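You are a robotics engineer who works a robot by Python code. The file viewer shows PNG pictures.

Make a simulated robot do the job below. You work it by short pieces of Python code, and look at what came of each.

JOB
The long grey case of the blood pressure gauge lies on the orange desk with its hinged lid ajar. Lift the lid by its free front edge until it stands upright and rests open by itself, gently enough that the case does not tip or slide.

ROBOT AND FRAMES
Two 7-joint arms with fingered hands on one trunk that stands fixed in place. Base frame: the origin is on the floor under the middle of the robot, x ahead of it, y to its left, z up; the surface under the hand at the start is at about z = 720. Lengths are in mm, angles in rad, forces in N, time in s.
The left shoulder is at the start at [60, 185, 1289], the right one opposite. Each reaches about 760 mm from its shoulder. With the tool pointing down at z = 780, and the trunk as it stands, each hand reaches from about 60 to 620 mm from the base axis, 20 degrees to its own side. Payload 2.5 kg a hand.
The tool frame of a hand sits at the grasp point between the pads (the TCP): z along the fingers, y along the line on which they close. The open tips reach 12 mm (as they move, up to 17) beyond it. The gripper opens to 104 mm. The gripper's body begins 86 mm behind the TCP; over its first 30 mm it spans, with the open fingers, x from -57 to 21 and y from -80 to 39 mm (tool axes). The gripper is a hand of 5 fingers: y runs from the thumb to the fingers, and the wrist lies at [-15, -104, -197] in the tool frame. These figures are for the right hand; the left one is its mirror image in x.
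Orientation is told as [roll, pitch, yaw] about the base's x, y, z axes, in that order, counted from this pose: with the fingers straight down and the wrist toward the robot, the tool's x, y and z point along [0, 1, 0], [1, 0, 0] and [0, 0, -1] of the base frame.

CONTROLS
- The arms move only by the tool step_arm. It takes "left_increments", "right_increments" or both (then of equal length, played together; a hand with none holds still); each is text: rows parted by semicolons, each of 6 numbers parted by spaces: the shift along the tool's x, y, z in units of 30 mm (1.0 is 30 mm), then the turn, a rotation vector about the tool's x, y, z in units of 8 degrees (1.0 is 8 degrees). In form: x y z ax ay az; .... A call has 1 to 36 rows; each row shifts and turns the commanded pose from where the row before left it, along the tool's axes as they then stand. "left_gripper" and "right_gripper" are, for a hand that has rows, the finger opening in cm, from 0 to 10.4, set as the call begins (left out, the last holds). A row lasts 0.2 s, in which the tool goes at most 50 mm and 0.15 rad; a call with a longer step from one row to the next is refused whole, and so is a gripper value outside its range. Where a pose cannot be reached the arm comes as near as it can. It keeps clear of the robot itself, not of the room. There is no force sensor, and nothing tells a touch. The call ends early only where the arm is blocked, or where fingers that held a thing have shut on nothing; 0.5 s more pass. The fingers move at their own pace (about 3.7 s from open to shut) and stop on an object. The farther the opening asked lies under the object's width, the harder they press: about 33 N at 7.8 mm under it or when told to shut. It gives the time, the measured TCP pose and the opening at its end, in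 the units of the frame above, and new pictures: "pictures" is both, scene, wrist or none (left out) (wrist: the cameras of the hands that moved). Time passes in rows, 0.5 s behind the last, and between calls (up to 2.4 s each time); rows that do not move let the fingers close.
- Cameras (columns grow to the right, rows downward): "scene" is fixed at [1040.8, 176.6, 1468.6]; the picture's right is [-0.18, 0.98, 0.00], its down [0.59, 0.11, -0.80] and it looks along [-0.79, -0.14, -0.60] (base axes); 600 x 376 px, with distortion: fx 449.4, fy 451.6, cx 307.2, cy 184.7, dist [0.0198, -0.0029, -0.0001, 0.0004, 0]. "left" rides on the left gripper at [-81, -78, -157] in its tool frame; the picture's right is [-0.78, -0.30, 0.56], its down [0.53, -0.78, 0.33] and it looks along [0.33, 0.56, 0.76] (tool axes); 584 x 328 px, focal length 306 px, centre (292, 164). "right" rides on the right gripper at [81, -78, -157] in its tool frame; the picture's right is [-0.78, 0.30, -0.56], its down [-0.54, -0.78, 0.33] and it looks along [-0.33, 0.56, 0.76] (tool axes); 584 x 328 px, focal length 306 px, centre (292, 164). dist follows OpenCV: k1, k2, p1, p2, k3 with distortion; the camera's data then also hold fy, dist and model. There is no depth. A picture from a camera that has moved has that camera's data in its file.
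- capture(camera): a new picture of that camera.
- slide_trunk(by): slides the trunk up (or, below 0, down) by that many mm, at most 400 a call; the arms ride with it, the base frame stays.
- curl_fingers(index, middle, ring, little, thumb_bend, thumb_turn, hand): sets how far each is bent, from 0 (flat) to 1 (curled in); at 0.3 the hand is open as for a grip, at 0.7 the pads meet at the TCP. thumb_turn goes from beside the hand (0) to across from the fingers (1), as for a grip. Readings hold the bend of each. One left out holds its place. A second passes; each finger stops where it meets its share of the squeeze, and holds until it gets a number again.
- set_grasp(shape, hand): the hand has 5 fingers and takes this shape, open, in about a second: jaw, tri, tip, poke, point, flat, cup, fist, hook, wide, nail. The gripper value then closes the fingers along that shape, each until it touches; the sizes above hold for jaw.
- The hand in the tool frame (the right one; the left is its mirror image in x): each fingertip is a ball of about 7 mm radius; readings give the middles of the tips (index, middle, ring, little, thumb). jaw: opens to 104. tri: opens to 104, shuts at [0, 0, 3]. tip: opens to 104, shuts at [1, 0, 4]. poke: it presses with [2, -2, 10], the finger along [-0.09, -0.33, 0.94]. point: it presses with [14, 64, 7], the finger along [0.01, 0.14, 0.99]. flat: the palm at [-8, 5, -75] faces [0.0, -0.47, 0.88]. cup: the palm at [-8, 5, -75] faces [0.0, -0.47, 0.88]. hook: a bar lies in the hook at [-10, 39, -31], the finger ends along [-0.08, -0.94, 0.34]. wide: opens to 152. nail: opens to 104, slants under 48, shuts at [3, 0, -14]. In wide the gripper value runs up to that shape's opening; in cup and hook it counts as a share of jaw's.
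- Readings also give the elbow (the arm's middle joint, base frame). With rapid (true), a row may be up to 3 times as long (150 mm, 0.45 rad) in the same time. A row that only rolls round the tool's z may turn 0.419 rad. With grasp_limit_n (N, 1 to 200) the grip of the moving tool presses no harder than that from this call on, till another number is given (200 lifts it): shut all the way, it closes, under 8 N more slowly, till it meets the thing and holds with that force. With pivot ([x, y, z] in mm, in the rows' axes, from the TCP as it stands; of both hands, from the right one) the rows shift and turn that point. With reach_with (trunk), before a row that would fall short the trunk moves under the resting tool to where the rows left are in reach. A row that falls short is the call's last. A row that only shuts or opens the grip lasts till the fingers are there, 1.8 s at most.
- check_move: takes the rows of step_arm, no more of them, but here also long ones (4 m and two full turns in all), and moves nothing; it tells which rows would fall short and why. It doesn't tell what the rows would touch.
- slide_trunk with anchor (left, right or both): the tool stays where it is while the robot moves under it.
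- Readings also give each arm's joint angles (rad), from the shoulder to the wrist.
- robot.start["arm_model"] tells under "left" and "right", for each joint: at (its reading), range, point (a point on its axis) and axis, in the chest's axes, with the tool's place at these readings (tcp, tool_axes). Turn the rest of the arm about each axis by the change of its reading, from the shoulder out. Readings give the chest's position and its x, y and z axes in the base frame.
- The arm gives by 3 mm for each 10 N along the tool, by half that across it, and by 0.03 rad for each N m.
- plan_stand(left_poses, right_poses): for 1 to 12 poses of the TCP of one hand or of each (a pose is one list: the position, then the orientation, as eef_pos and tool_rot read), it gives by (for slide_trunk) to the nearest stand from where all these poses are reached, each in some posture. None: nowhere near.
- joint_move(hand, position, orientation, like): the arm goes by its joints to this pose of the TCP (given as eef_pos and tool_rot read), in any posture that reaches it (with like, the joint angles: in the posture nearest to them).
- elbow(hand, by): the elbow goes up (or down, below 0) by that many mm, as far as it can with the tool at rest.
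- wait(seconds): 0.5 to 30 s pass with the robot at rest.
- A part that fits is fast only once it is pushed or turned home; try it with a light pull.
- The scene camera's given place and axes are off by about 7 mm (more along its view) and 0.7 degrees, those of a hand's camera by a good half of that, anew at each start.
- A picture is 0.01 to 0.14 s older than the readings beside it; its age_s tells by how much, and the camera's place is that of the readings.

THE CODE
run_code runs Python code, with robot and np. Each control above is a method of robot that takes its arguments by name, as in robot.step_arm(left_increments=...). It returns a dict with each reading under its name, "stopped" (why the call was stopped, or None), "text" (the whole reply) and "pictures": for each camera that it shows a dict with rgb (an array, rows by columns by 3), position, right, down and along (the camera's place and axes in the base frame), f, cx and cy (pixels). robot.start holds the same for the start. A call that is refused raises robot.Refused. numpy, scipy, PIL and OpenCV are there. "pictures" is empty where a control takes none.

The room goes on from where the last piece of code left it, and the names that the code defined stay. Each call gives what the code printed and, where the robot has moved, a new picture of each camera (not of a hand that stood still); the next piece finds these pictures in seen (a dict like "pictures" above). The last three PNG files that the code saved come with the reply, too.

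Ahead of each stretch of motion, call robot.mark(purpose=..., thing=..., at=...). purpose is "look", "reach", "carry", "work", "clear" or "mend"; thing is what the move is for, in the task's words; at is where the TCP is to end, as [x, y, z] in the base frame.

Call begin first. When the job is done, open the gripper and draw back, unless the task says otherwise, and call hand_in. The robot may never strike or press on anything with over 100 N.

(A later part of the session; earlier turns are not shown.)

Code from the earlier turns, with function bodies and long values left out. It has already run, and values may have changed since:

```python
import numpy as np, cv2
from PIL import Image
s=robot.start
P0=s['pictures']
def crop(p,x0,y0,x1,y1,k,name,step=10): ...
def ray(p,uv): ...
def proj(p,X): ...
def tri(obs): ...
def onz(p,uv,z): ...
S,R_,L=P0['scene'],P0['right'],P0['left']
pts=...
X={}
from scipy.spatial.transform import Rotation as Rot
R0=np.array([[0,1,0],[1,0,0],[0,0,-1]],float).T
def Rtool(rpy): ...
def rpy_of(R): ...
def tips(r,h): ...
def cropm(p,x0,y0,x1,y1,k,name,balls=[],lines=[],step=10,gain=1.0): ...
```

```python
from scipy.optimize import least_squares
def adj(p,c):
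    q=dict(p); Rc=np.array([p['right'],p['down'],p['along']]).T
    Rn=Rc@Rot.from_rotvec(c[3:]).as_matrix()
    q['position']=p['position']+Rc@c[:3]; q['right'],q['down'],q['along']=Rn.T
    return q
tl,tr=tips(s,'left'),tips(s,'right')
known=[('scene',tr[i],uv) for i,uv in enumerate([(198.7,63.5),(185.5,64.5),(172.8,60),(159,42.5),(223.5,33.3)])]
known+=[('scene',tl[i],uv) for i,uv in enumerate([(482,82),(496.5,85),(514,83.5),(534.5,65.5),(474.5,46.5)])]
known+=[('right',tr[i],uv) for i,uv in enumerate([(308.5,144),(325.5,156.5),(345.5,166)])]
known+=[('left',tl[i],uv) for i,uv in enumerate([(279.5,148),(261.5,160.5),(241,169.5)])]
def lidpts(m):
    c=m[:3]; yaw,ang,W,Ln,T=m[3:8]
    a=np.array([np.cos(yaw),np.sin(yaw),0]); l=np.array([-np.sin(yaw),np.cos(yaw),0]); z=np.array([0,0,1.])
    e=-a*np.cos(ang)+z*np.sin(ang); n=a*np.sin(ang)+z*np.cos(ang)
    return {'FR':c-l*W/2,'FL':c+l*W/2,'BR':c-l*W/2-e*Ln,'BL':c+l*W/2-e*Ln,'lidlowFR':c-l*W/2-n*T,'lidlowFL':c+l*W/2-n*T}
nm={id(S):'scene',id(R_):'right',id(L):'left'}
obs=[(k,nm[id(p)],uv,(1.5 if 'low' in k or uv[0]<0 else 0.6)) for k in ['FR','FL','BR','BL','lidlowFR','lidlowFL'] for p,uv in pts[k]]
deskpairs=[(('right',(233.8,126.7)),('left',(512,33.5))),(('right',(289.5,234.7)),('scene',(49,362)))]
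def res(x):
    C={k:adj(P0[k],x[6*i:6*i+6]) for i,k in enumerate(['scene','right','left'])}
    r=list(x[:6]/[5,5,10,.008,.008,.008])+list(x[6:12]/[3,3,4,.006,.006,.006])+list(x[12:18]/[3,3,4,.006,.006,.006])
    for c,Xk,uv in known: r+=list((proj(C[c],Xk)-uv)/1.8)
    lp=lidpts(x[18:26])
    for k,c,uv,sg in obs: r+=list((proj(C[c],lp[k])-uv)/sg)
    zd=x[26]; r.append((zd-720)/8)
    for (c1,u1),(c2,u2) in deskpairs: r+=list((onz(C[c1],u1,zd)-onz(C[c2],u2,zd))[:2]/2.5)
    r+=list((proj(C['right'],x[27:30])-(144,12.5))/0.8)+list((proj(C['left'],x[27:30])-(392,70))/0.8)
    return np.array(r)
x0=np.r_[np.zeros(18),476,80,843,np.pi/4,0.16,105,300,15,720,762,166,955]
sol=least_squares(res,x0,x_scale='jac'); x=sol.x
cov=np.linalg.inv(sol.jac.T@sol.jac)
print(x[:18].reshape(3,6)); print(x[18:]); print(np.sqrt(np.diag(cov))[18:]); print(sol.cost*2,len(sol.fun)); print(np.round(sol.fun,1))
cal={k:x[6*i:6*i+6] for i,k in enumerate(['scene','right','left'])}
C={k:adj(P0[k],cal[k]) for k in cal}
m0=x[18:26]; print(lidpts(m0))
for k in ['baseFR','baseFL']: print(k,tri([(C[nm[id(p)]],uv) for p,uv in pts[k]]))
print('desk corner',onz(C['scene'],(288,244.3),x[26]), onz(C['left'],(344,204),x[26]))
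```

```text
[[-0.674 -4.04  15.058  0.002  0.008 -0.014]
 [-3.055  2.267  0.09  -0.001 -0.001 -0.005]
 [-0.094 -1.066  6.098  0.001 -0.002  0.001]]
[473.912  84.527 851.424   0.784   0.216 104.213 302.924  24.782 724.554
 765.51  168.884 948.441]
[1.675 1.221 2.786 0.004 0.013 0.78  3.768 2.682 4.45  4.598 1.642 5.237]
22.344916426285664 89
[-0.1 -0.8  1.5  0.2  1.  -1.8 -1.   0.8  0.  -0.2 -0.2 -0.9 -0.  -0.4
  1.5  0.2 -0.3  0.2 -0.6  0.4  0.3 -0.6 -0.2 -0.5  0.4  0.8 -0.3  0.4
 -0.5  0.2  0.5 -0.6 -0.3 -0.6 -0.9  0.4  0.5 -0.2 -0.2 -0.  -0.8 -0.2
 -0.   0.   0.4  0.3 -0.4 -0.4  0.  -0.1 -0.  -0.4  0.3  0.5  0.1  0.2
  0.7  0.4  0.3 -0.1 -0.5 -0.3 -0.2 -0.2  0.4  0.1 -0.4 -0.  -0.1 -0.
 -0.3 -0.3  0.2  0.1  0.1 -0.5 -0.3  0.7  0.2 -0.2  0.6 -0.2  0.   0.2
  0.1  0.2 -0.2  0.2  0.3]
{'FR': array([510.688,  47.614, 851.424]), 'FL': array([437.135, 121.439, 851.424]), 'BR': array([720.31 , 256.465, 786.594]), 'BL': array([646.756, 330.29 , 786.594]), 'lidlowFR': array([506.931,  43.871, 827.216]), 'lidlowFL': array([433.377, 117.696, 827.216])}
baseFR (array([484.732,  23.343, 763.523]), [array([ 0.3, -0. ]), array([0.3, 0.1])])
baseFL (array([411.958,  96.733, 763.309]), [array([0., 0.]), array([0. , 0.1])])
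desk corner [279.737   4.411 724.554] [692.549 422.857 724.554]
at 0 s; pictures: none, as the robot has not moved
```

```python
cropm(R_,10,170,130,255,12,'a.png',gain=2.6)
cropm(S,265,275,355,376,11,'b.png',gain=2.6)
cropm(L,500,150,584,260,10,'c.png',gain=2.4)
a_=np.array([np.cos(m0[3]),np.sin(m0[3]),0]); l_=np.array([-a_[1],a_[0],0]); z_=np.array([0,0,1.])
H=np.array([680,290,764.])
def cf(X): d=np.array(X)-H; return np.array([d@a_,d@l_,d@z_]).T
for uv in [(373,194),(385.5,152.5)]: print(cf(onz(C['left'],uv,763.5)))
for k,v in lidpts(m0).items(): print(k,cf(v))
print('bottle',cf(x[27:30]))
def pose(th,rad,nn,pitch,yaw=45,lat=0):
    t=np.radians(th); e=-a_*np.cos(t)+z_*np.sin(t); n=a_*np.sin(t)+z_*np.cos(t)
    return list(H+e*rad+n*nn+l_*lat)+[0,-np.radians(90-pitch),np.radians(yaw)]
for p0,p1 in [(30,65),(35,55),(25,75),(20,45)]:
    ps=[pose(th,290,12,p0+(p1-p0)*(th-12)/93) for th in [12,25,40,55,70,85,95,105]]
    for h in ['left','right']:
        r=robot.plan_stand(**{h+'_poses':ps}); print(p0,p1,h,r['text'])
```

```text
[20.92 49.27 -0.5 ]
[ 22.371 -51.395  -0.5  ]
FR [-291.018  -52.207   87.424]
FL [-291.018   52.005   87.424]
BR [  4.887 -52.207  22.594]
BL [ 4.887 52.005 22.594]
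lidlowFR [-296.322  -52.207   63.216]
lidlowFL [-296.322   52.005   63.216]
bottle [ -24.908 -146.152  184.441]
30 65 left by: None
30 65 right by: None
35 55 left by: None
35 55 right by: None
25 75 left by: None
25 75 right by: None
20 45 left by: None
20 45 right by: None
at 0 s; pictures: scene, a.png, b.png, c.png
```

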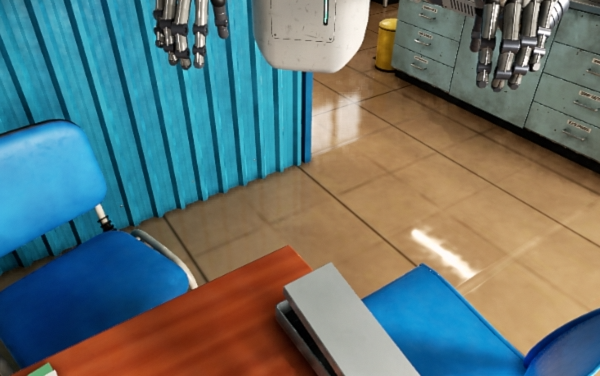

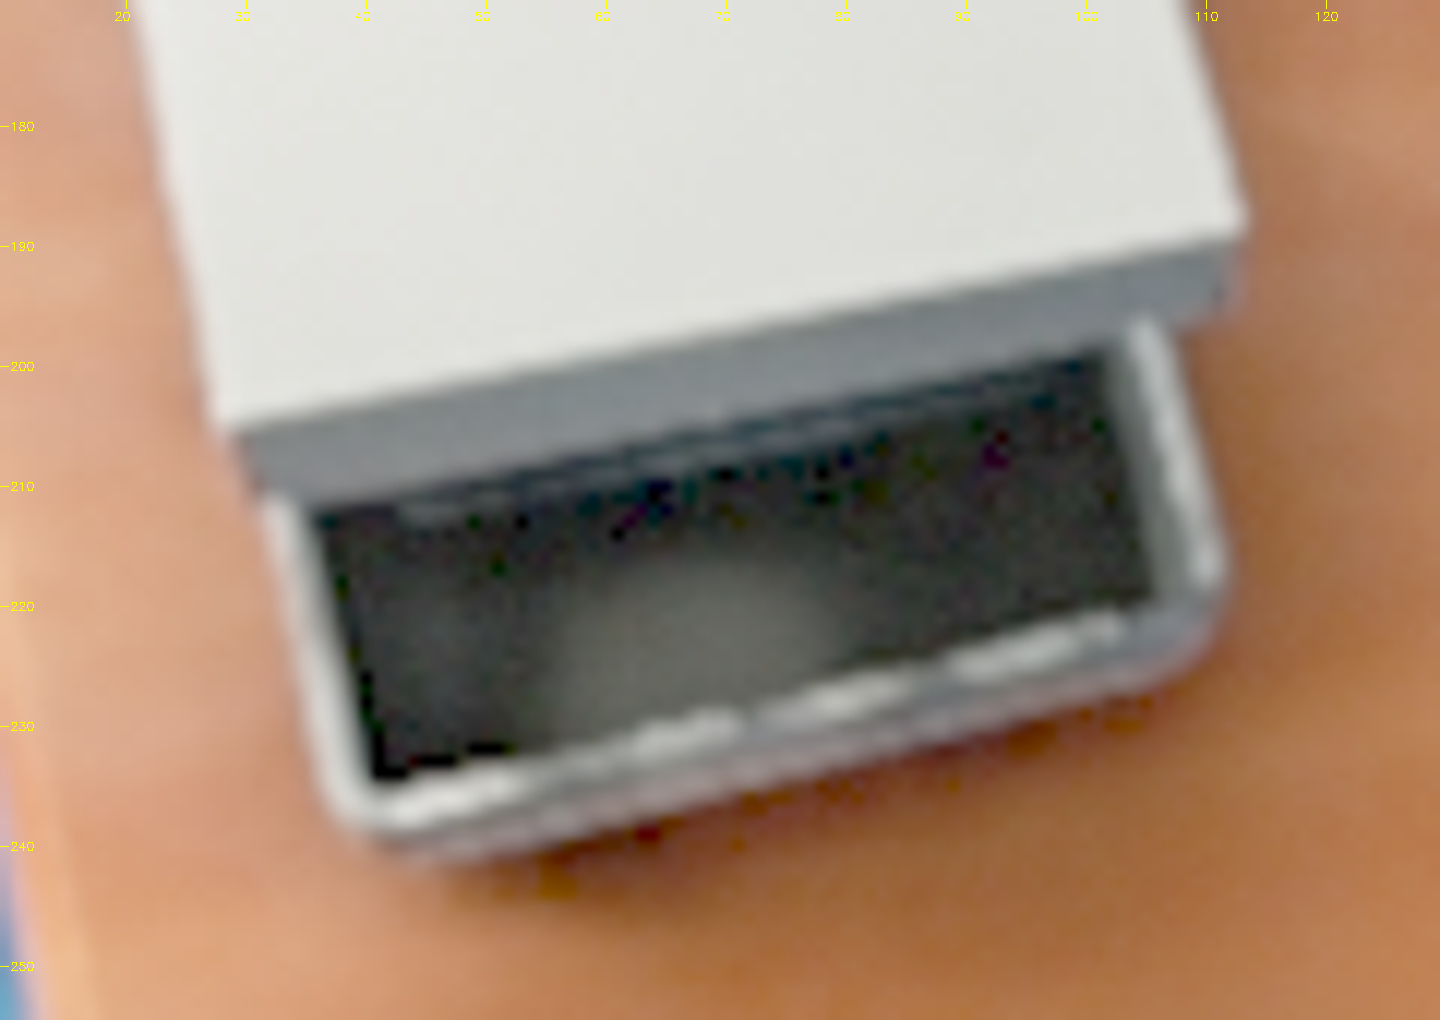

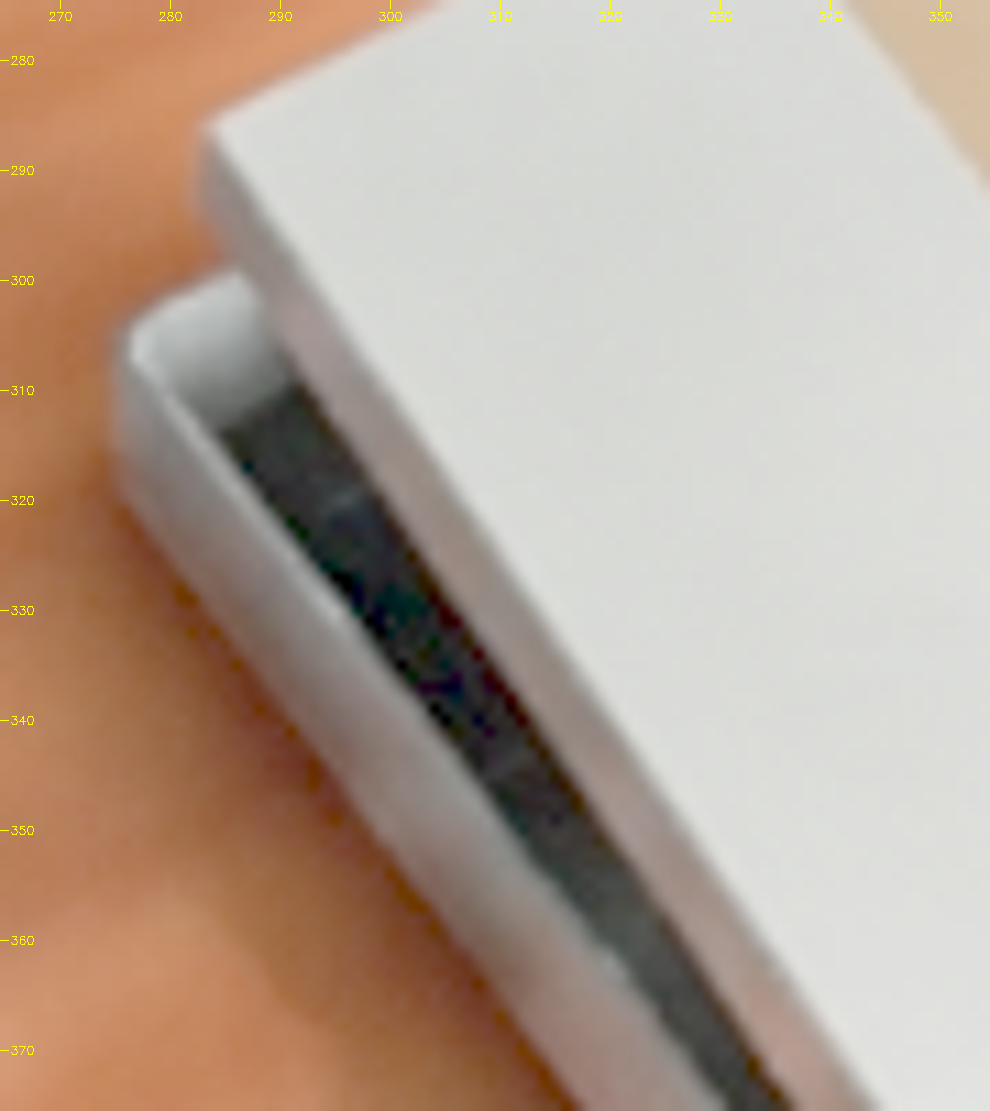

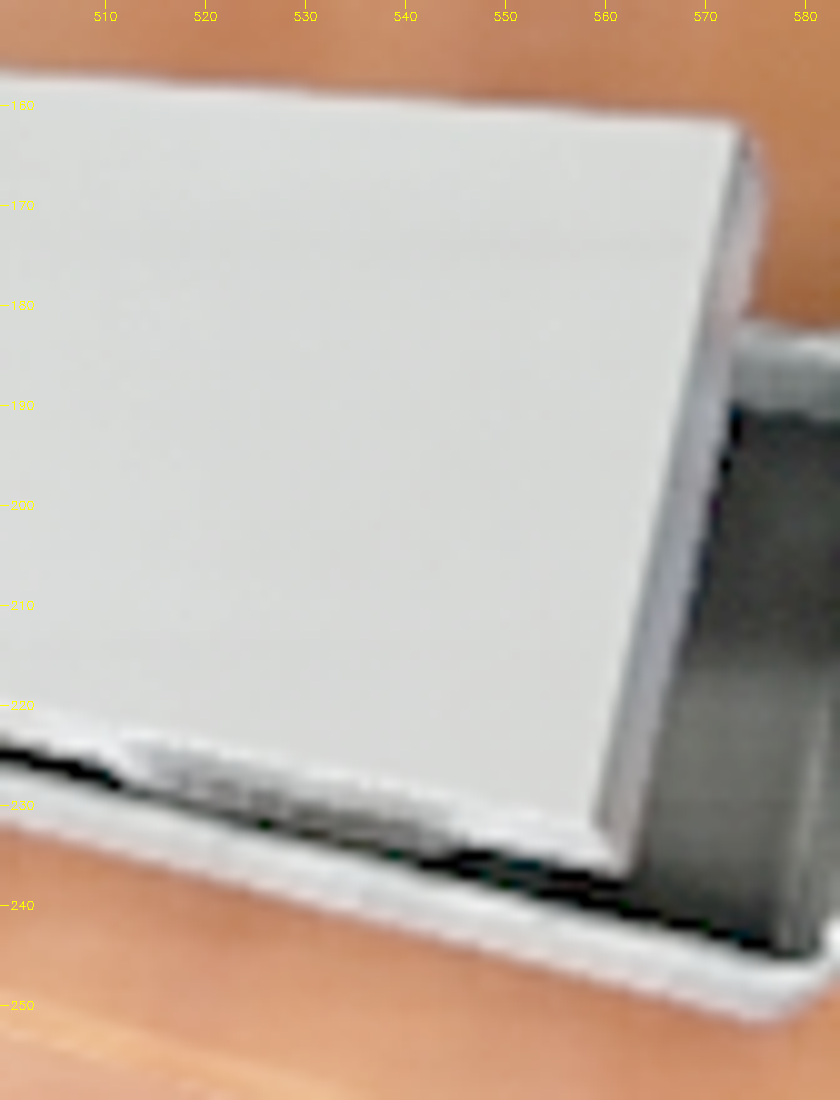

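```python
AM=s['arm_model']
def fk(h,q,chest):
    M=AM[h]; R=np.eye(3); t=np.zeros(3); P=[]
    for i in range(7):
        p=np.array(M['point'][i]); ax=np.array(M['axis'][i]); ax=ax/np.linalg.norm(ax)
        P.append(R@p+t+chest)
        Ri=Rot.from_rotvec(ax*(q[i]-M['at'][i])).as_matrix()
        t=t+R@(p-Ri@p); R=R@Ri
    return R@np.array(M['tcp'])+t+chest, R@np.array(M['tool_axes']).T, P
def ik(h,ps,chest,q0,w=0.5):
    rg=np.array(AM[h]['range']); Rt=Rtool(ps[3:])
    def f(q):
        p,R,_=fk(h,q,chest); return np.r_[p-ps[:3],300*Rot.from_matrix(R@Rt.T).as_rotvec(),w*(q-q0)]
    so=least_squares(f,np.clip(q0,rg[:,0]+.03,rg[:,1]-.03),bounds=(rg[:,0]+.02,rg[:,1]-.02))
    return so.x,np.linalg.norm(so.fun[:6])
pp=np.array(AM['left']['point']); print(np.linalg.norm(pp[3]-pp[1]),np.linalg.norm(pp[5]-pp[3]))
for th,pit in [(12,20),(12,30),(12,40),(12,50),(40,40),(70,50),(90,45),(90,55),(90,65),(95,45),(95,55),(95,65),(100,45),(100,55),(100,65),(105,45),(105,55)]:
    print(th,pit,[robot.plan_stand(left_poses=[pose(th,290,12,pit,yaw)])['text'] for yaw in (45,30,15)], robot.plan_stand(right_poses=[pose(th,290,12,pit,45)])['text'])
```

```text
270.6796815425938 260.6734739094103
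12 20 ['by: -300.0', 'by: -200.0', 'by: -200.0'] by: -200.0
12 30 ['by: -200.0', 'by: -200.0', 'by: -100.0'] by: -200.0
12 40 ['by: -200.0', 'by: -100.0', 'by: -100.0'] by: -100.0
12 50 ['by: -200.0', 'by: -100.0', 'by: -100.0'] by: -100.0
40 40 ['by: -100.0', 'by: 0.0', 'by: 0.0'] by: -100.0
70 50 ['by: -100.0', 'by: 0.0', 'by: 0.0'] by: -100.0
90 45 ['by: -100.0', 'by: -100.0', 'by: -200.0'] by: None
90 55 ['by: -100.0', 'by: -100.0', 'by: -100.0'] by: None
90 65 ['by: -100.0', 'by: -100.0', 'by: -100.0'] by: None
95 45 ['by: -100.0', 'by: -200.0', 'by: -200.0'] by: None
95 55 ['by: -100.0', 'by: -100.0', 'by: -100.0'] by: None
95 65 ['by: None', 'by: -100.0', 'by: -100.0'] by: None
100 45 ['by: -200.0', 'by: -200.0', 'by: -200.0'] by: None
100 55 ['by: None', 'by: -100.0', 'by: -100.0'] by: None
100 65 ['by: None', 'by: None', 'by: -100.0'] by: None
105 45 ['by: None', 'by: -200.0', 'by: -200.0'] by: None
105 55 ['by: None', 'by: None', 'by: -100.0'] by: None
at 0 s; pictures: scene
```

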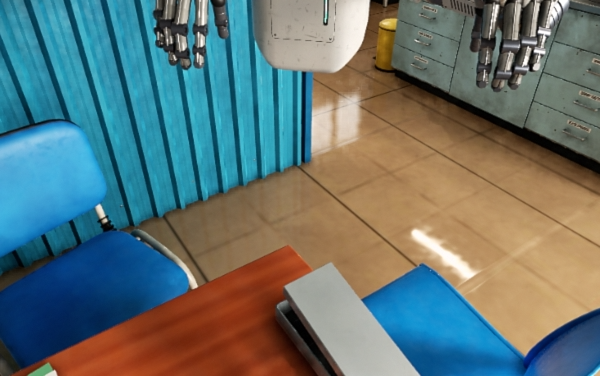

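```python
def pose2(th,rad,nn,pitch,skew=25,lat=0,Hh=None):
    Hh=H if Hh is None else Hh
    t=np.radians(th); e=-a_*np.cos(t)+z_*np.sin(t); n=a_*np.sin(t)+z_*np.cos(t)
    R=Rtool([0,-np.radians(90-pitch),m0[3]])@Rot.from_rotvec([0,-np.radians(skew),0]).as_matrix()
    return np.r_[Hh+e*rad+n*nn+l_*lat,rpy_of(R)]
ch0=np.array(s['chest position']); qL=np.array(s['left_joint angles']); qR=np.array(s['right_joint angles'])
def handpts(p,R,sg):
    P=[[6,59,3],[-28,60,0],[-43,57,-19],[0,-60,2],[10,25,-80],[-45,25,-80],[10,-50,-80],[0,-50,-130],[-15,-104,-197],[81,-78,-157]]
    return p+(np.array(P)*[sg,1,1])@R.T
for dz in (-110,-150):
  for skew in (20,30):
    ch=ch0+[0,0,dz]; q=qL.copy(); print('dz',dz,'skew',skew)
    pr,Rr,_=fk('right',qR,ch); HR=handpts(pr,Rr,1)
    for th,rad,pit in [(12,380,28),(12,290,28),(30,290,36),(50,290,47),(70,290,57),(90,290,68),(97,290,70),(105,290,70),(100,340,70)]:
        ps=pose2(th,rad,12,pit,skew); q,e=ik('left',ps,ch,q); p,R,P=fk('left',q,ch)
        HL=handpts(p,R,-1); d=np.linalg.norm(HL[:,None]-HR[None],axis=2)
        print(th,rad,pit,'err %.1f'%e,np.round(q,2),'elb',np.round(P[3]),'wr',np.round(P[5]),'clr %.0f'%d.min(),np.unravel_index(d.argmin(),d.shape)[0])
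Rl=Rtool(s['left_tool_rot']); pl=np.array(s['left_eef_pos'])
for k,o in {'PIP':[(258,130),(480,41)],'DIP':[(274,136),(478,67)],'thIP':[(326,315),(471,33)]}.items():
    Xk,e=tri([(C['left'],o[0]),(C['scene'],o[1])]); print(k,(Xk-pl)@Rl,e)
```

```text
dz -110 skew 20
12 380 28 err 0.0 [ 0.44  0.07 -1.58  1.35 -1.19 -1.99  1.95] elb [176. 183. 934.] wr [213. -60. 847.] clr 228 4
12 290 28 err 0.0 [ 0.51  0.21 -1.5   1.28 -1.1  -1.81  2.1 ] elb [192. 220. 945.] wr [276.   2. 828.] clr 275 4
30 290 36 err 0.0 [ 0.63  0.4  -1.38  1.74 -0.9  -1.79  1.84] elb [215. 272. 974.] wr [302.  29. 941.] clr 175 9
50 290 47 err 0.0 [ 0.79  0.55 -1.12  1.92 -0.49 -1.68  1.65] elb [ 237.  311. 1017.] wr [ 356.   82. 1054.] clr 120 9
70 290 57 err 0.0 [ 0.96  0.63 -0.89  1.74 -0.09 -1.48  1.49] elb [ 253.  332. 1058.] wr [ 429.  155. 1135.] clr 168 9
90 290 68 err 0.0 [ 1.16  0.58 -0.77  1.22  0.21 -1.2   1.24] elb [ 281.  320. 1098.] wr [ 515.  240. 1182.] clr 281 9
97 290 70 err 0.0 [ 1.25  0.52 -0.76  0.95  0.27 -1.06  1.13] elb [ 294.  305. 1115.] wr [ 543.  268. 1184.] clr 318 9
105 290 70 err 0.0 [ 1.38  0.4  -0.76  0.52  0.3  -0.81  1.  ] elb [ 313.  276. 1143.] wr [ 571.  296. 1175.] clr 354 9
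100 340 70 err 0.0 [ 1.42  0.44 -0.75  0.69  0.32 -1.    0.98] elb [ 310.  287. 1156.] wr [ 559.  285. 1230.] clr 347 8
dz -110 skew 30
12 380 28 err 0.0 [ 0.54  0.17 -1.76  1.44 -1.12 -1.99  2.11] elb [195. 210. 945.] wr [203. -28. 839.] clr 235 4
12 290 28 err 0.0 [ 0.6   0.31 -1.69  1.35 -1.04 -1.8   2.29] elb [207. 247. 960.] wr [265.  34. 820.] clr 282 4
30 290 36 err 0.0 [ 0.75  0.53 -1.57  1.8  -0.84 -1.75  2.07] elb [ 227.  302. 1001.] wr [291.  60. 931.] clr 180 9
50 290 47 err 0.0 [ 0.93  0.73 -1.34  1.99 -0.42 -1.58  1.95] elb [ 235.  349. 1053.] wr [ 343.  112. 1042.] clr 140 9
70 290 57 err 0.0 [ 1.09  0.84 -1.16  1.81  0.01 -1.3   1.82] elb [ 237.  372. 1096.] wr [ 414.  182. 1121.] clr 187 9
90 290 68 err 0.0 [ 1.25  0.77 -1.07  1.31  0.4  -0.98  1.51] elb [ 259.  360. 1122.] wr [ 498.  266. 1166.] clr 293 9
97 290 70 err 0.0 [ 1.3   0.7  -1.07  1.05  0.5  -0.86  1.37] elb [ 273.  345. 1130.] wr [ 526.  294. 1168.] clr 329 9
105 290 70 err 0.0 [ 1.36  0.57 -1.06  0.69  0.61 -0.67  1.17] elb [ 294.  316. 1139.] wr [ 554.  322. 1159.] clr 363 9
100 340 70 err 0.0 [ 1.44  0.63 -1.05  0.85  0.62 -0.84  1.17] elb [ 289.  328. 1158.] wr [ 542.  310. 1214.] clr 357 9
dz -150 skew 20
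12 380 28 err 0.0 [ 0.45  0.11 -1.53  1.53 -1.26 -1.99  1.78] elb [179. 194. 895.] wr [213. -60. 847.] clr 191 4
12 290 28 err 0.0 [ 0.51  0.27 -1.44  1.48 -1.14 -1.81  1.95] elb [193. 236. 908.] wr [276.   2. 828.] clr 240 9
30 290 36 err 0.0 [ 0.64  0.41 -1.29  1.86 -0.91 -1.79  1.69] elb [216. 275. 937.] wr [302.  29. 941.] clr 137 9
50 290 47 err 0.0 [ 0.8   0.52 -1.    1.98 -0.47 -1.71  1.5 ] elb [242. 304. 978.] wr [ 356.   82. 1054.] clr 106 9
70 290 57 err 0.0 [ 0.98  0.58 -0.76  1.76 -0.08 -1.53  1.34] elb [ 263.  319. 1020.] wr [ 429.  155. 1135.] clr 173 9
90 290 68 err 0.0 [ 1.2   0.52 -0.64  1.2   0.18 -1.27  1.11] elb [ 291.  307. 1067.] wr [ 515.  240. 1182.] clr 287 8
97 290 70 err 0.0 [ 1.3   0.47 -0.63  0.93  0.22 -1.13  1.02] elb [ 302.  295. 1087.] wr [ 543.  268. 1184.] clr 325 8
105 290 70 err 0.0 [ 1.44  0.37 -0.64  0.49  0.24 -0.88  0.9 ] elb [ 317.  269. 1122.] wr [ 571.  296. 1175.] clr 362 9
100 340 70 err 0.0 [ 1.51  0.38 -0.63  0.61  0.26 -1.04  0.88] elb [ 316.  274. 1139.] wr [ 559.  285. 1230.] clr 342 8
dz -150 skew 30
12 380 28 err 0.0 [ 0.55  0.22 -1.7   1.63 -1.18 -1.99  1.95] elb [199. 223. 909.] wr [203. -28. 839.] clr 198 4
12 290 28 err 0.0 [ 0.61  0.38 -1.63  1.55 -1.07 -1.8   2.14] elb [208. 265. 927.] wr [265.  34. 820.] clr 244 9
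30 290 36 err 0.0 [ 0.76  0.56 -1.48  1.93 -0.83 -1.75  1.94] elb [226. 310. 965.] wr [291.  60. 931.] clr 144 9
50 290 47 err 0.0 [ 0.93  0.72 -1.21  2.06 -0.36 -1.6   1.81] elb [ 237.  348. 1016.] wr [ 343.  112. 1042.] clr 128 9
70 290 57 err 0.0 [ 1.09  0.81 -1.01  1.83  0.07 -1.35  1.67] elb [ 242.  368. 1057.] wr [ 414.  182. 1121.] clr 187 9
90 290 68 err 0.0 [ 1.26  0.73 -0.92  1.3   0.42 -1.07  1.37] elb [ 266.  352. 1085.] wr [ 498.  266. 1166.] clr 296 9
97 290 70 err 0.0 [ 1.32  0.66 -0.91  1.05  0.5  -0.95  1.23] elb [ 279.  337. 1095.] wr [ 526.  294. 1168.] clr 334 9
105 290 70 err 0.0 [ 1.4   0.55 -0.91  0.69  0.57 -0.77  1.05] elb [ 298.  311. 1110.] wr [ 554.  322. 1159.] clr 371 9
100 340 70 err 0.0 [ 1.48  0.57 -0.9   0.8   0.58 -0.92  1.05] elb [ 296.  317. 1130.] wr [ 542.  310. 1214.] clr 355 8
PIP [-16.239  43.044 -37.606] [array([-1. ,  0.3]), array([-0.5,  0.2])]
DIP [-13.249  54.794 -12.758] [array([ 0.2, -0. ]), array([ 0.1, -0. ])]
thIP [ -9.666 -53.746 -16.952] [array([ 1.4, -0.5]), array([ 0.5, -0.2])]
at 0 s; pictures: none, as the robot has not moved
```

```python
def rows_from(r,poses,h='left'):
    p=np.array(r[h+'_eef_pos'],float); R=Rtool(r[h+'_tool_rot']); out=[]; mx=[0,0]
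    for ps in poses:
        Rn=Rtool(ps[3:]); d=R.T@(ps[:3]-p); w=Rot.from_matrix(R.T@Rn).as_rotvec()
        mx=[max(mx[0],np.linalg.norm(d)),max(mx[1],np.linalg.norm(w))]
        out.append(' '.join('%.4f'%v for v in np.r_[d/30,np.degrees(w)/8])); p=np.array(ps[:3]); R=Rn
    print('rows',len(out),'max step',np.round(mx,3))
    return '; '.join(out)
from scipy.spatial.transform import Slerp
def ease(n,k=0.6):
    t=np.arange(1,n+1)/n; return (1-k)*t+k*(0.5-0.5*np.cos(np.pi*t))
def bez(r,ctrl,end,n,h='left'):
    P=[np.array(r[h+'_eef_pos'],float)]+[np.array(c,float) for c in ctrl]+[np.array(end[:3])]
    sl=Slerp([0,1],Rot.from_matrix([Rtool(r[h+'_tool_rot']),Rtool(end[3:])])); out=[]
    for t in ease(n):
        Q=P
        while len(Q)>1: Q=[(1-t)*Q[i]+t*Q[i+1] for i in range(len(Q)-1)]
        out.append(np.r_[Q[0],rpy_of(sl(min(t,1)).as_matrix())])
    return out
SK=27
pre=pose2(12,345,12,25,SK); print(pre)
robot.mark(purpose='reach',thing='free front edge of the lid',at=[float(v) for v in pre[:3]])
r=robot.slide_trunk(by=-110); print(r['text'])
path=bez(r,[H+a_*-350+l_*40+z_*190],pre,16)
for p in path: print(np.round(cf(p[:3])))
rows=rows_from(r,path+[pose2(12,315,12,25,SK),pose2(12,285,12,25,SK)]+[pose2(th,285,12,25+(th-12)*0.56,SK) for th in np.arange(18,106,6)])
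print(robot.check_move(left_increments=rows)['text'])
```

```text
[442.708  53.58  847.467  -0.471  -1.134   0.784]
clock: 1.9
left_eef_pos: [456.7, 292.8, 1147.4]
left_tool_rot: [0.002, -0.002, 0.002]
left_gripper_width: 103.8
left_shape: jaw
left_bend: [0.3, 0.3, 0.3, 0.3, 0.3, 0.97]
left_fingertips: [[-6.3, 57.3, 4.0], [11.1, 59.1, 3.5], [27.3, 59.9, 0.0], [42.9, 56.4, -18.7], [0.1, -58.7, 1.7]]
left_joint angles: [1.232, 0.974, -0.424, 1.815, 1.131, -1.904, 0.466]
left_elbow: [217.1, 406.1, 1143.3]
right_eef_pos: [436.2, -70.7, 1132.0]
right_tool_rot: [0.001, 0.0, 0.001]
right_gripper_width: 103.6
right_shape: jaw
right_bend: [0.3, 0.3, 0.3, 0.3, 0.3, 0.97]
right_fingertips: [[6.0, 58.7, 3.5], [-10.0, 58.6, 3.9], [-27.6, 59.3, -0.8], [-42.6, 57.2, -18.7], [1.0, -58.5, 2.0]]
right_joint angles: [1.618, 0.548, -1.035, 1.972, 1.159, -1.922, 1.211]
right_elbow: [299.8, -312.2, 1201.0]
trunk travel left (down, up): [-574.0, 366.0]
chest position: [-0.2, -0.7, 1179.6]
chest axes: [[1.0, 0.0, 0.0001], [0.0, 1.0, 0.0], [-0.0001, 0.0, 1.0]]
[-168.  152.  372.]
[-183.  143.  356.]
[-202.  131.  336.]
[-222.  117.  314.]
[-242.  103.  289.]
[-263.   88.  264.]
[-281.   74.  237.]
[-298.   60.  212.]
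[-311.   47.  187.]
[-322.   36.  165.]
[-329.   26.  144.]
[-333.   18.  127.]
[-335.   11.  112.]
[-336.    6.   99.]
[-336.    3.   90.]
[-335.    0.   83.]
rows 33 max step [35.949  0.106]
left hand would fall short: row 7, 8, 9, 10, 11, 12, 13, 14, 28, 29, 30, 31, 32, 33 (row 7: joint 4 at its end (1 is at the shoulder); short by 36.0 mm and 0.105 rad; another posture of the arm reaches the last pose; with reach_with the robot looks for a place from which the rows are in reach)
left fingertips at the last pose, as now bent (base frame): [[776.0, 375.0, 1053.0], [768.0, 388.0, 1045.0], [757.0, 401.0, 1042.0], [738.0, 413.0, 1051.0], [692.0, 300.0, 1022.0]]
at 2 s; pictures: scene, right, left
```

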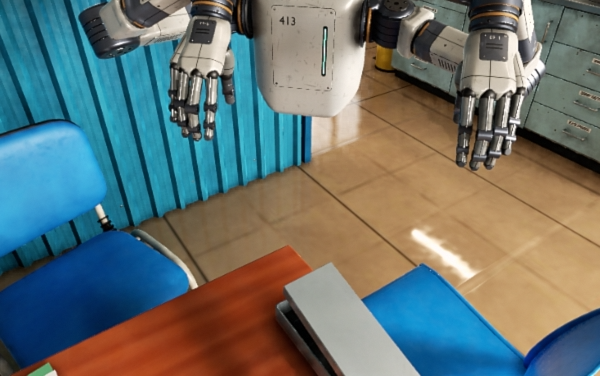

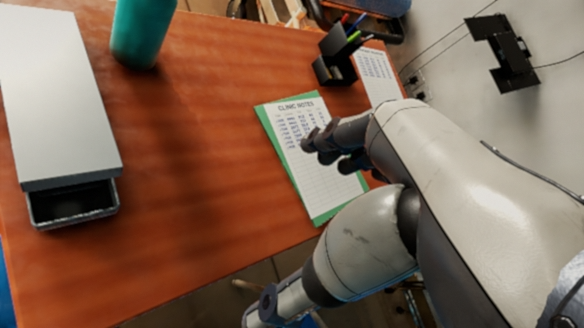

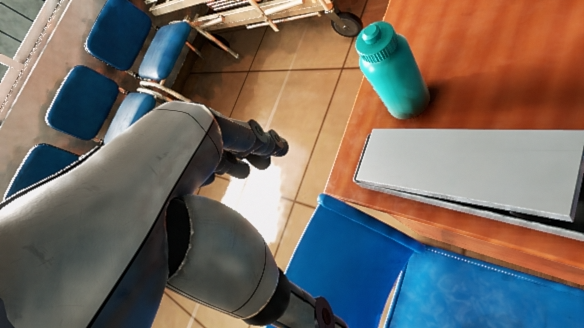

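```python
P1=dict(seen); r1=r
ch=np.array(r['chest position']); q=np.array(r['left_joint angles'])
def trace(path,q):
    for ps in path:
        q,e=ik('left',ps,ch,q); p,R,P=fk('left',q,ch)
        print(np.round(cf(ps[:3])),'e%.1f'%e,np.round(q,2),'elb',np.round(P[3]),'wr',np.round(P[5]),round(np.linalg.norm(P[5]-P[1])))
trace(path,q)
def bez2(r,ctrl,end,n,pw=1.0,h='left'):
    P=[np.array(r[h+'_eef_pos'],float)]+[np.array(c,float) for c in ctrl]+[np.array(end[:3])]
    sl=Slerp([0,1],Rot.from_matrix([Rtool(r[h+'_tool_rot']),Rtool(end[3:])])); out=[]
    for t in ease(n):
        Q=P
        while len(Q)>1: Q=[(1-t)*Q[i]+t*Q[i+1] for i in range(len(Q)-1)]
        out.append(np.r_[Q[0],rpy_of(sl(min(t,1)**pw).as_matrix())])
    return out
tail=[pose2(12,315,12,25,SK),pose2(12,285,12,25,SK)]+[pose2(th,285,12,25+(th-12)*0.5,SK) for th in np.arange(18,106,6)]
for pw,c in [(1.3,(-340,60,150)),(1.6,(-340,60,150)),(1.3,(-320,100,110))]:
    path=bez2(r,[H+a_*c[0]+l_*c[1]+z_*c[2]],pre,16,pw)
    print(pw,c,robot.check_move(left_increments=rows_from(r,path+tail))['text'])
```

```text
[-168.  152.  372.] e0.0 [ 1.16  0.99 -0.41  1.92  1.11 -1.87  0.55] elb [ 209.  406. 1135.] wr [ 341.  292. 1329.] 336
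[-183.  143.  356.] e0.0 [ 1.07  1.   -0.4   2.05  1.07 -1.82  0.65] elb [ 202.  408. 1124.] wr [ 328.  272. 1307.] 309
[-202.  131.  336.] e0.0 [ 0.98  1.01 -0.4   2.19  0.98 -1.77  0.77] elb [ 195.  409. 1111.] wr [ 311.  248. 1279.] 278
[-222.  117.  314.] e0.0 [ 0.88  0.99 -0.45  2.33  0.83 -1.74  0.9 ] elb [ 191.  406. 1095.] wr [ 293.  220. 1247.] 246
[-242.  103.  289.] e0.0 [ 0.79  0.95 -0.55  2.45  0.6  -1.74  1.03] elb [ 190.  397. 1075.] wr [ 275.  190. 1209.] 217
[-263.   88.  264.] e6.5 [ 1.22  1.05 -1.25  2.49  0.44 -1.62  1.45] elb [ 203.  409. 1134.] wr [ 265.  158. 1169.] 207
[-281.   74.  237.] e8.1 [ 1.71  0.85 -2.02  2.49  0.27 -1.67  1.95] elb [ 250.  376. 1199.] wr [ 250.  126. 1123.] 207
[-298.   60.  212.] e0.0 [ 1.57  0.68 -2.09  2.46  0.05 -1.88  2.09] elb [ 280.  341. 1168.] wr [ 230.  101. 1080.] 214
[-311.   47.  187.] e0.0 [ 1.16  0.63 -1.89  2.35 -0.32 -1.99  1.89] elb [ 268.  327. 1082.] wr [ 221.   75. 1035.] 242
[-322.   36.  165.] e0.0 [ 0.92  0.55 -1.8   2.2  -0.59 -1.99  1.82] elb [ 249.  308. 1031.] wr [215.  53. 992.] 277
[-329.   26.  144.] e0.0 [ 0.81  0.46 -1.8   2.03 -0.76 -1.99  1.85] elb [ 238.  288. 1004.] wr [214.  34. 952.] 313
[-333.   18.  127.] e0.0 [ 0.74  0.39 -1.8   1.86 -0.87 -1.99  1.91] elb [230. 269. 986.] wr [215.  18. 916.] 348
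[-335.   11.  112.] e0.0 [ 0.68  0.32 -1.8   1.71 -0.94 -1.99  1.98] elb [222. 251. 974.] wr [218.   6. 885.] 379
[-336.    6.   99.] e0.0 [ 0.64  0.26 -1.8   1.56 -0.99 -1.99  2.05] elb [216. 236. 964.] wr [222.  -3. 859.] 405
[-336.    3.   90.] e0.0 [ 0.61  0.21 -1.79  1.43 -1.02 -1.99  2.12] elb [211. 223. 958.] wr [227.  -9. 839.] 426
[-335.    0.   83.] e0.0 [ 0.59  0.18 -1.79  1.34 -1.04 -1.99  2.17] elb [207. 212. 954.] wr [230. -13. 824.] 441
rows 33 max step [36.975  0.116]
1.3 (-340, 60, 150) every row is in reach
left fingertips at the last pose, as now bent (base frame): [[775.0, 374.0, 1059.0], [767.0, 387.0, 1051.0], [757.0, 401.0, 1048.0], [737.0, 412.0, 1056.0], [693.0, 301.0, 1017.0]]
rows 33 max step [36.975  0.126]
1.6 (-340, 60, 150) every row is in reach
left fingertips at the last pose, as now bent (base frame): [[775.0, 374.0, 1059.0], [767.0, 387.0, 1051.0], [757.0, 401.0, 1048.0], [737.0, 412.0, 1056.0], [693.0, 301.0, 1017.0]]
rows 33 max step [37.496  0.116]
1.3 (-320, 100, 110) every row is in reach
left fingertips at the last pose, as now bent (base frame): [[774.0, 374.0, 1059.0], [767.0, 387.0, 1052.0], [757.0, 400.0, 1048.0], [737.0, 412.0, 1056.0], [693.0, 301.0, 1018.0]]
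at 2 s; pictures: scene
```

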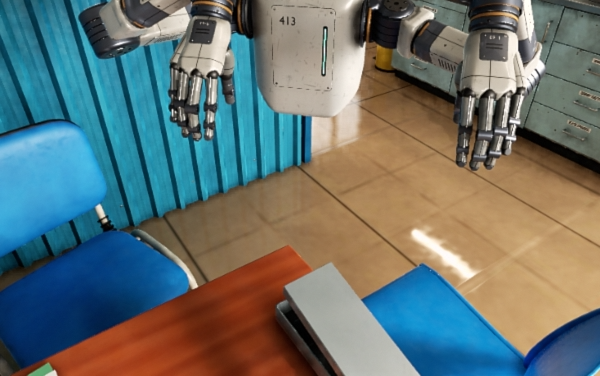

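```python
path=bez2(r,[H+a_*-345+l_*60+z_*150],pre,17,1.3)
def lf(X,th,Hh=None):
    d=np.array(X)-(H if Hh is None else Hh); t=np.radians(th); e=-a_*np.cos(t)+z_*np.sin(t); n=a_*np.sin(t)+z_*np.cos(t)
    return np.array([d@e,d@l_,d@n]).T
def dbox(P,lo,hi): return np.linalg.norm(np.maximum(0,np.maximum(np.array(lo)-P,P-np.array(hi))),axis=-1)
HR=handpts(np.array(r['right_eef_pos']),Rtool(r['right_tool_rot']),1); worst=[1e9]*3
for i,ps in enumerate(path):
    w=max(52,104-28*0.2*i)/2+7; R=Rtool(ps[3:])
    T=ps[:3]+np.array([[-6,w,6],[27,w,2],[43,w,-15],[0,-w,4]])@R.T
    d=[dbox(lf(T,12),[0,-52,0],[303,52,25]).min()-7,dbox(cf(T),[-327,-52,-40],[22,52,0]).min()-7,np.linalg.norm(handpts(ps[:3],R,-1)[:,None]-HR[None],axis=2).min()]
    worst=np.minimum(worst,d)
print('clearance lid, base, right hand',worst)
rows=rows_from(r,path); ck=robot.check_move(left_increments=rows)['text']; print(ck)
if ck.startswith('every') and worst[0]>18 and worst[1]>25 and worst[2]>120:
    robot.mark(purpose='reach',thing='free front edge of the lid',at=[float(v) for v in pre[:3]])
    r=robot.step_arm(left_increments=rows,left_gripper=5.2); print(r['text'])
```

```text
clearance lid, base, right hand [ 19.316  48.304 145.948]
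rows 17 max step [34.977  0.109]
every row is in reach
left fingertips at the last pose, as now bent (base frame): [[465.0, 67.0, 899.0], [460.0, 83.0, 896.0], [451.0, 98.0, 896.0], [429.0, 106.0, 897.0], [427.0, 37.0, 792.0]]
clock: 5.7
left_eef_pos: [443.2, 54.9, 846.5]
left_tool_rot: [-0.474, -1.133, 0.785]
left_gripper_width: 51.1
left_shape: jaw
left_bend: [0.5, 0.51, 0.5, 0.5, 0.52, 1.0]
left_fingertips: [[-5.8, 33.3, 4.8], [11.0, 32.4, 3.2], [27.3, 33.3, 0.5], [42.1, 35.4, -11.4], [0.4, -33.8, 2.2]]
left_joint angles: [0.358, 0.187, -1.436, 1.342, -1.365, -1.759, 2.077]
left_elbow: [158.8, 215.1, 929.7]
right_eef_pos: [436.3, -70.9, 1131.5]
right_tool_rot: [0.001, 0.0, 0.001]
right_gripper_width: 103.6
right_shape: jaw
right_bend: [0.3, 0.3, 0.3, 0.3, 0.3, 0.97]
right_fingertips: [[6.0, 58.7, 3.5], [-10.0, 58.6, 3.9], [-27.6, 59.3, -0.8], [-42.6, 57.2, -18.7], [1.0, -58.5, 2.0]]
right_joint angles: [1.62, 0.548, -1.033, 1.97, 1.161, -1.923, 1.211]
right_elbow: [299.4, -309.9, 1198.0]
left joints allow a turn about the tool's z of: [5.061, -0.698]
trunk travel left (down, up): [-574.0, 366.0]
chest position: [1.2, 0.5, 1179.1]
chest axes: [[1.0, 0.0, 0.0], [0.0, 1.0, 0.0], [0.0, 0.0, 1.0]]
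at 6 s; pictures: scene, left
```

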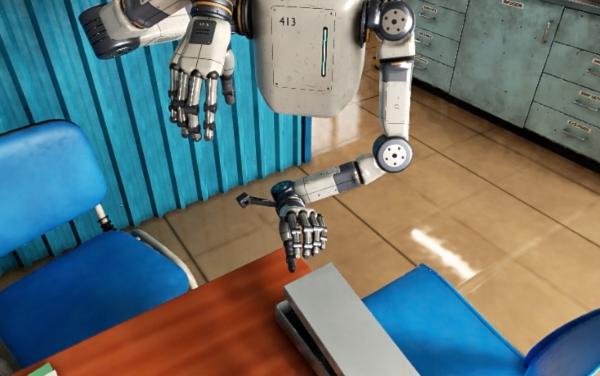

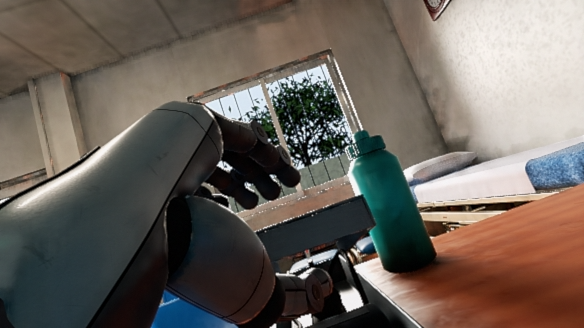

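```python
P2=dict(seen); r2=r
def boxlines(th,Hh=None,Ln=303,n0=0,n1=24,W=104):
    Hh=H if Hh is None else Hh
    t=np.radians(th); e=-a_*np.cos(t)+z_*np.sin(t); n=a_*np.sin(t)+z_*np.cos(t)
    V={(i,j,k):Hh+e*Ln*i+l_*W*(j-.5)+n*(n0,n1)[k] for i in (0,1) for j in (0,1) for k in (0,1)}
    return [(V[u],V[v]) for u in V for v in V if u<v and sum(abs(np.array(u)-v))==1]
L2=adj(P2['left'],cal['left']); S2=adj(P2['scene'],cal['scene'])
cropm(L2,190,130,450,328,6,'a.png',list(tips(r,'left')),boxlines(12.2),gain=1.9)
cropm(L2,230,170,430,328,7,'b.png',gain=2.0)
cropm(S2,230,170,430,376,5,'c.png',list(tips(r,'left')),boxlines(12.2),gain=1.2)
print(lf(tips(r,'left'),12.2), lf(L2['position'],12.2))
```

```text
[[334.566  -6.741  42.223]
 [328.701   8.944  39.948]
 [323.612  24.687  39.697]
 [326.906  43.283  42.593]
 [349.033  -0.079 -23.305]] [528.666  -0.96  -24.632]
at 6 s; pictures: a.png, b.png, c.png
```

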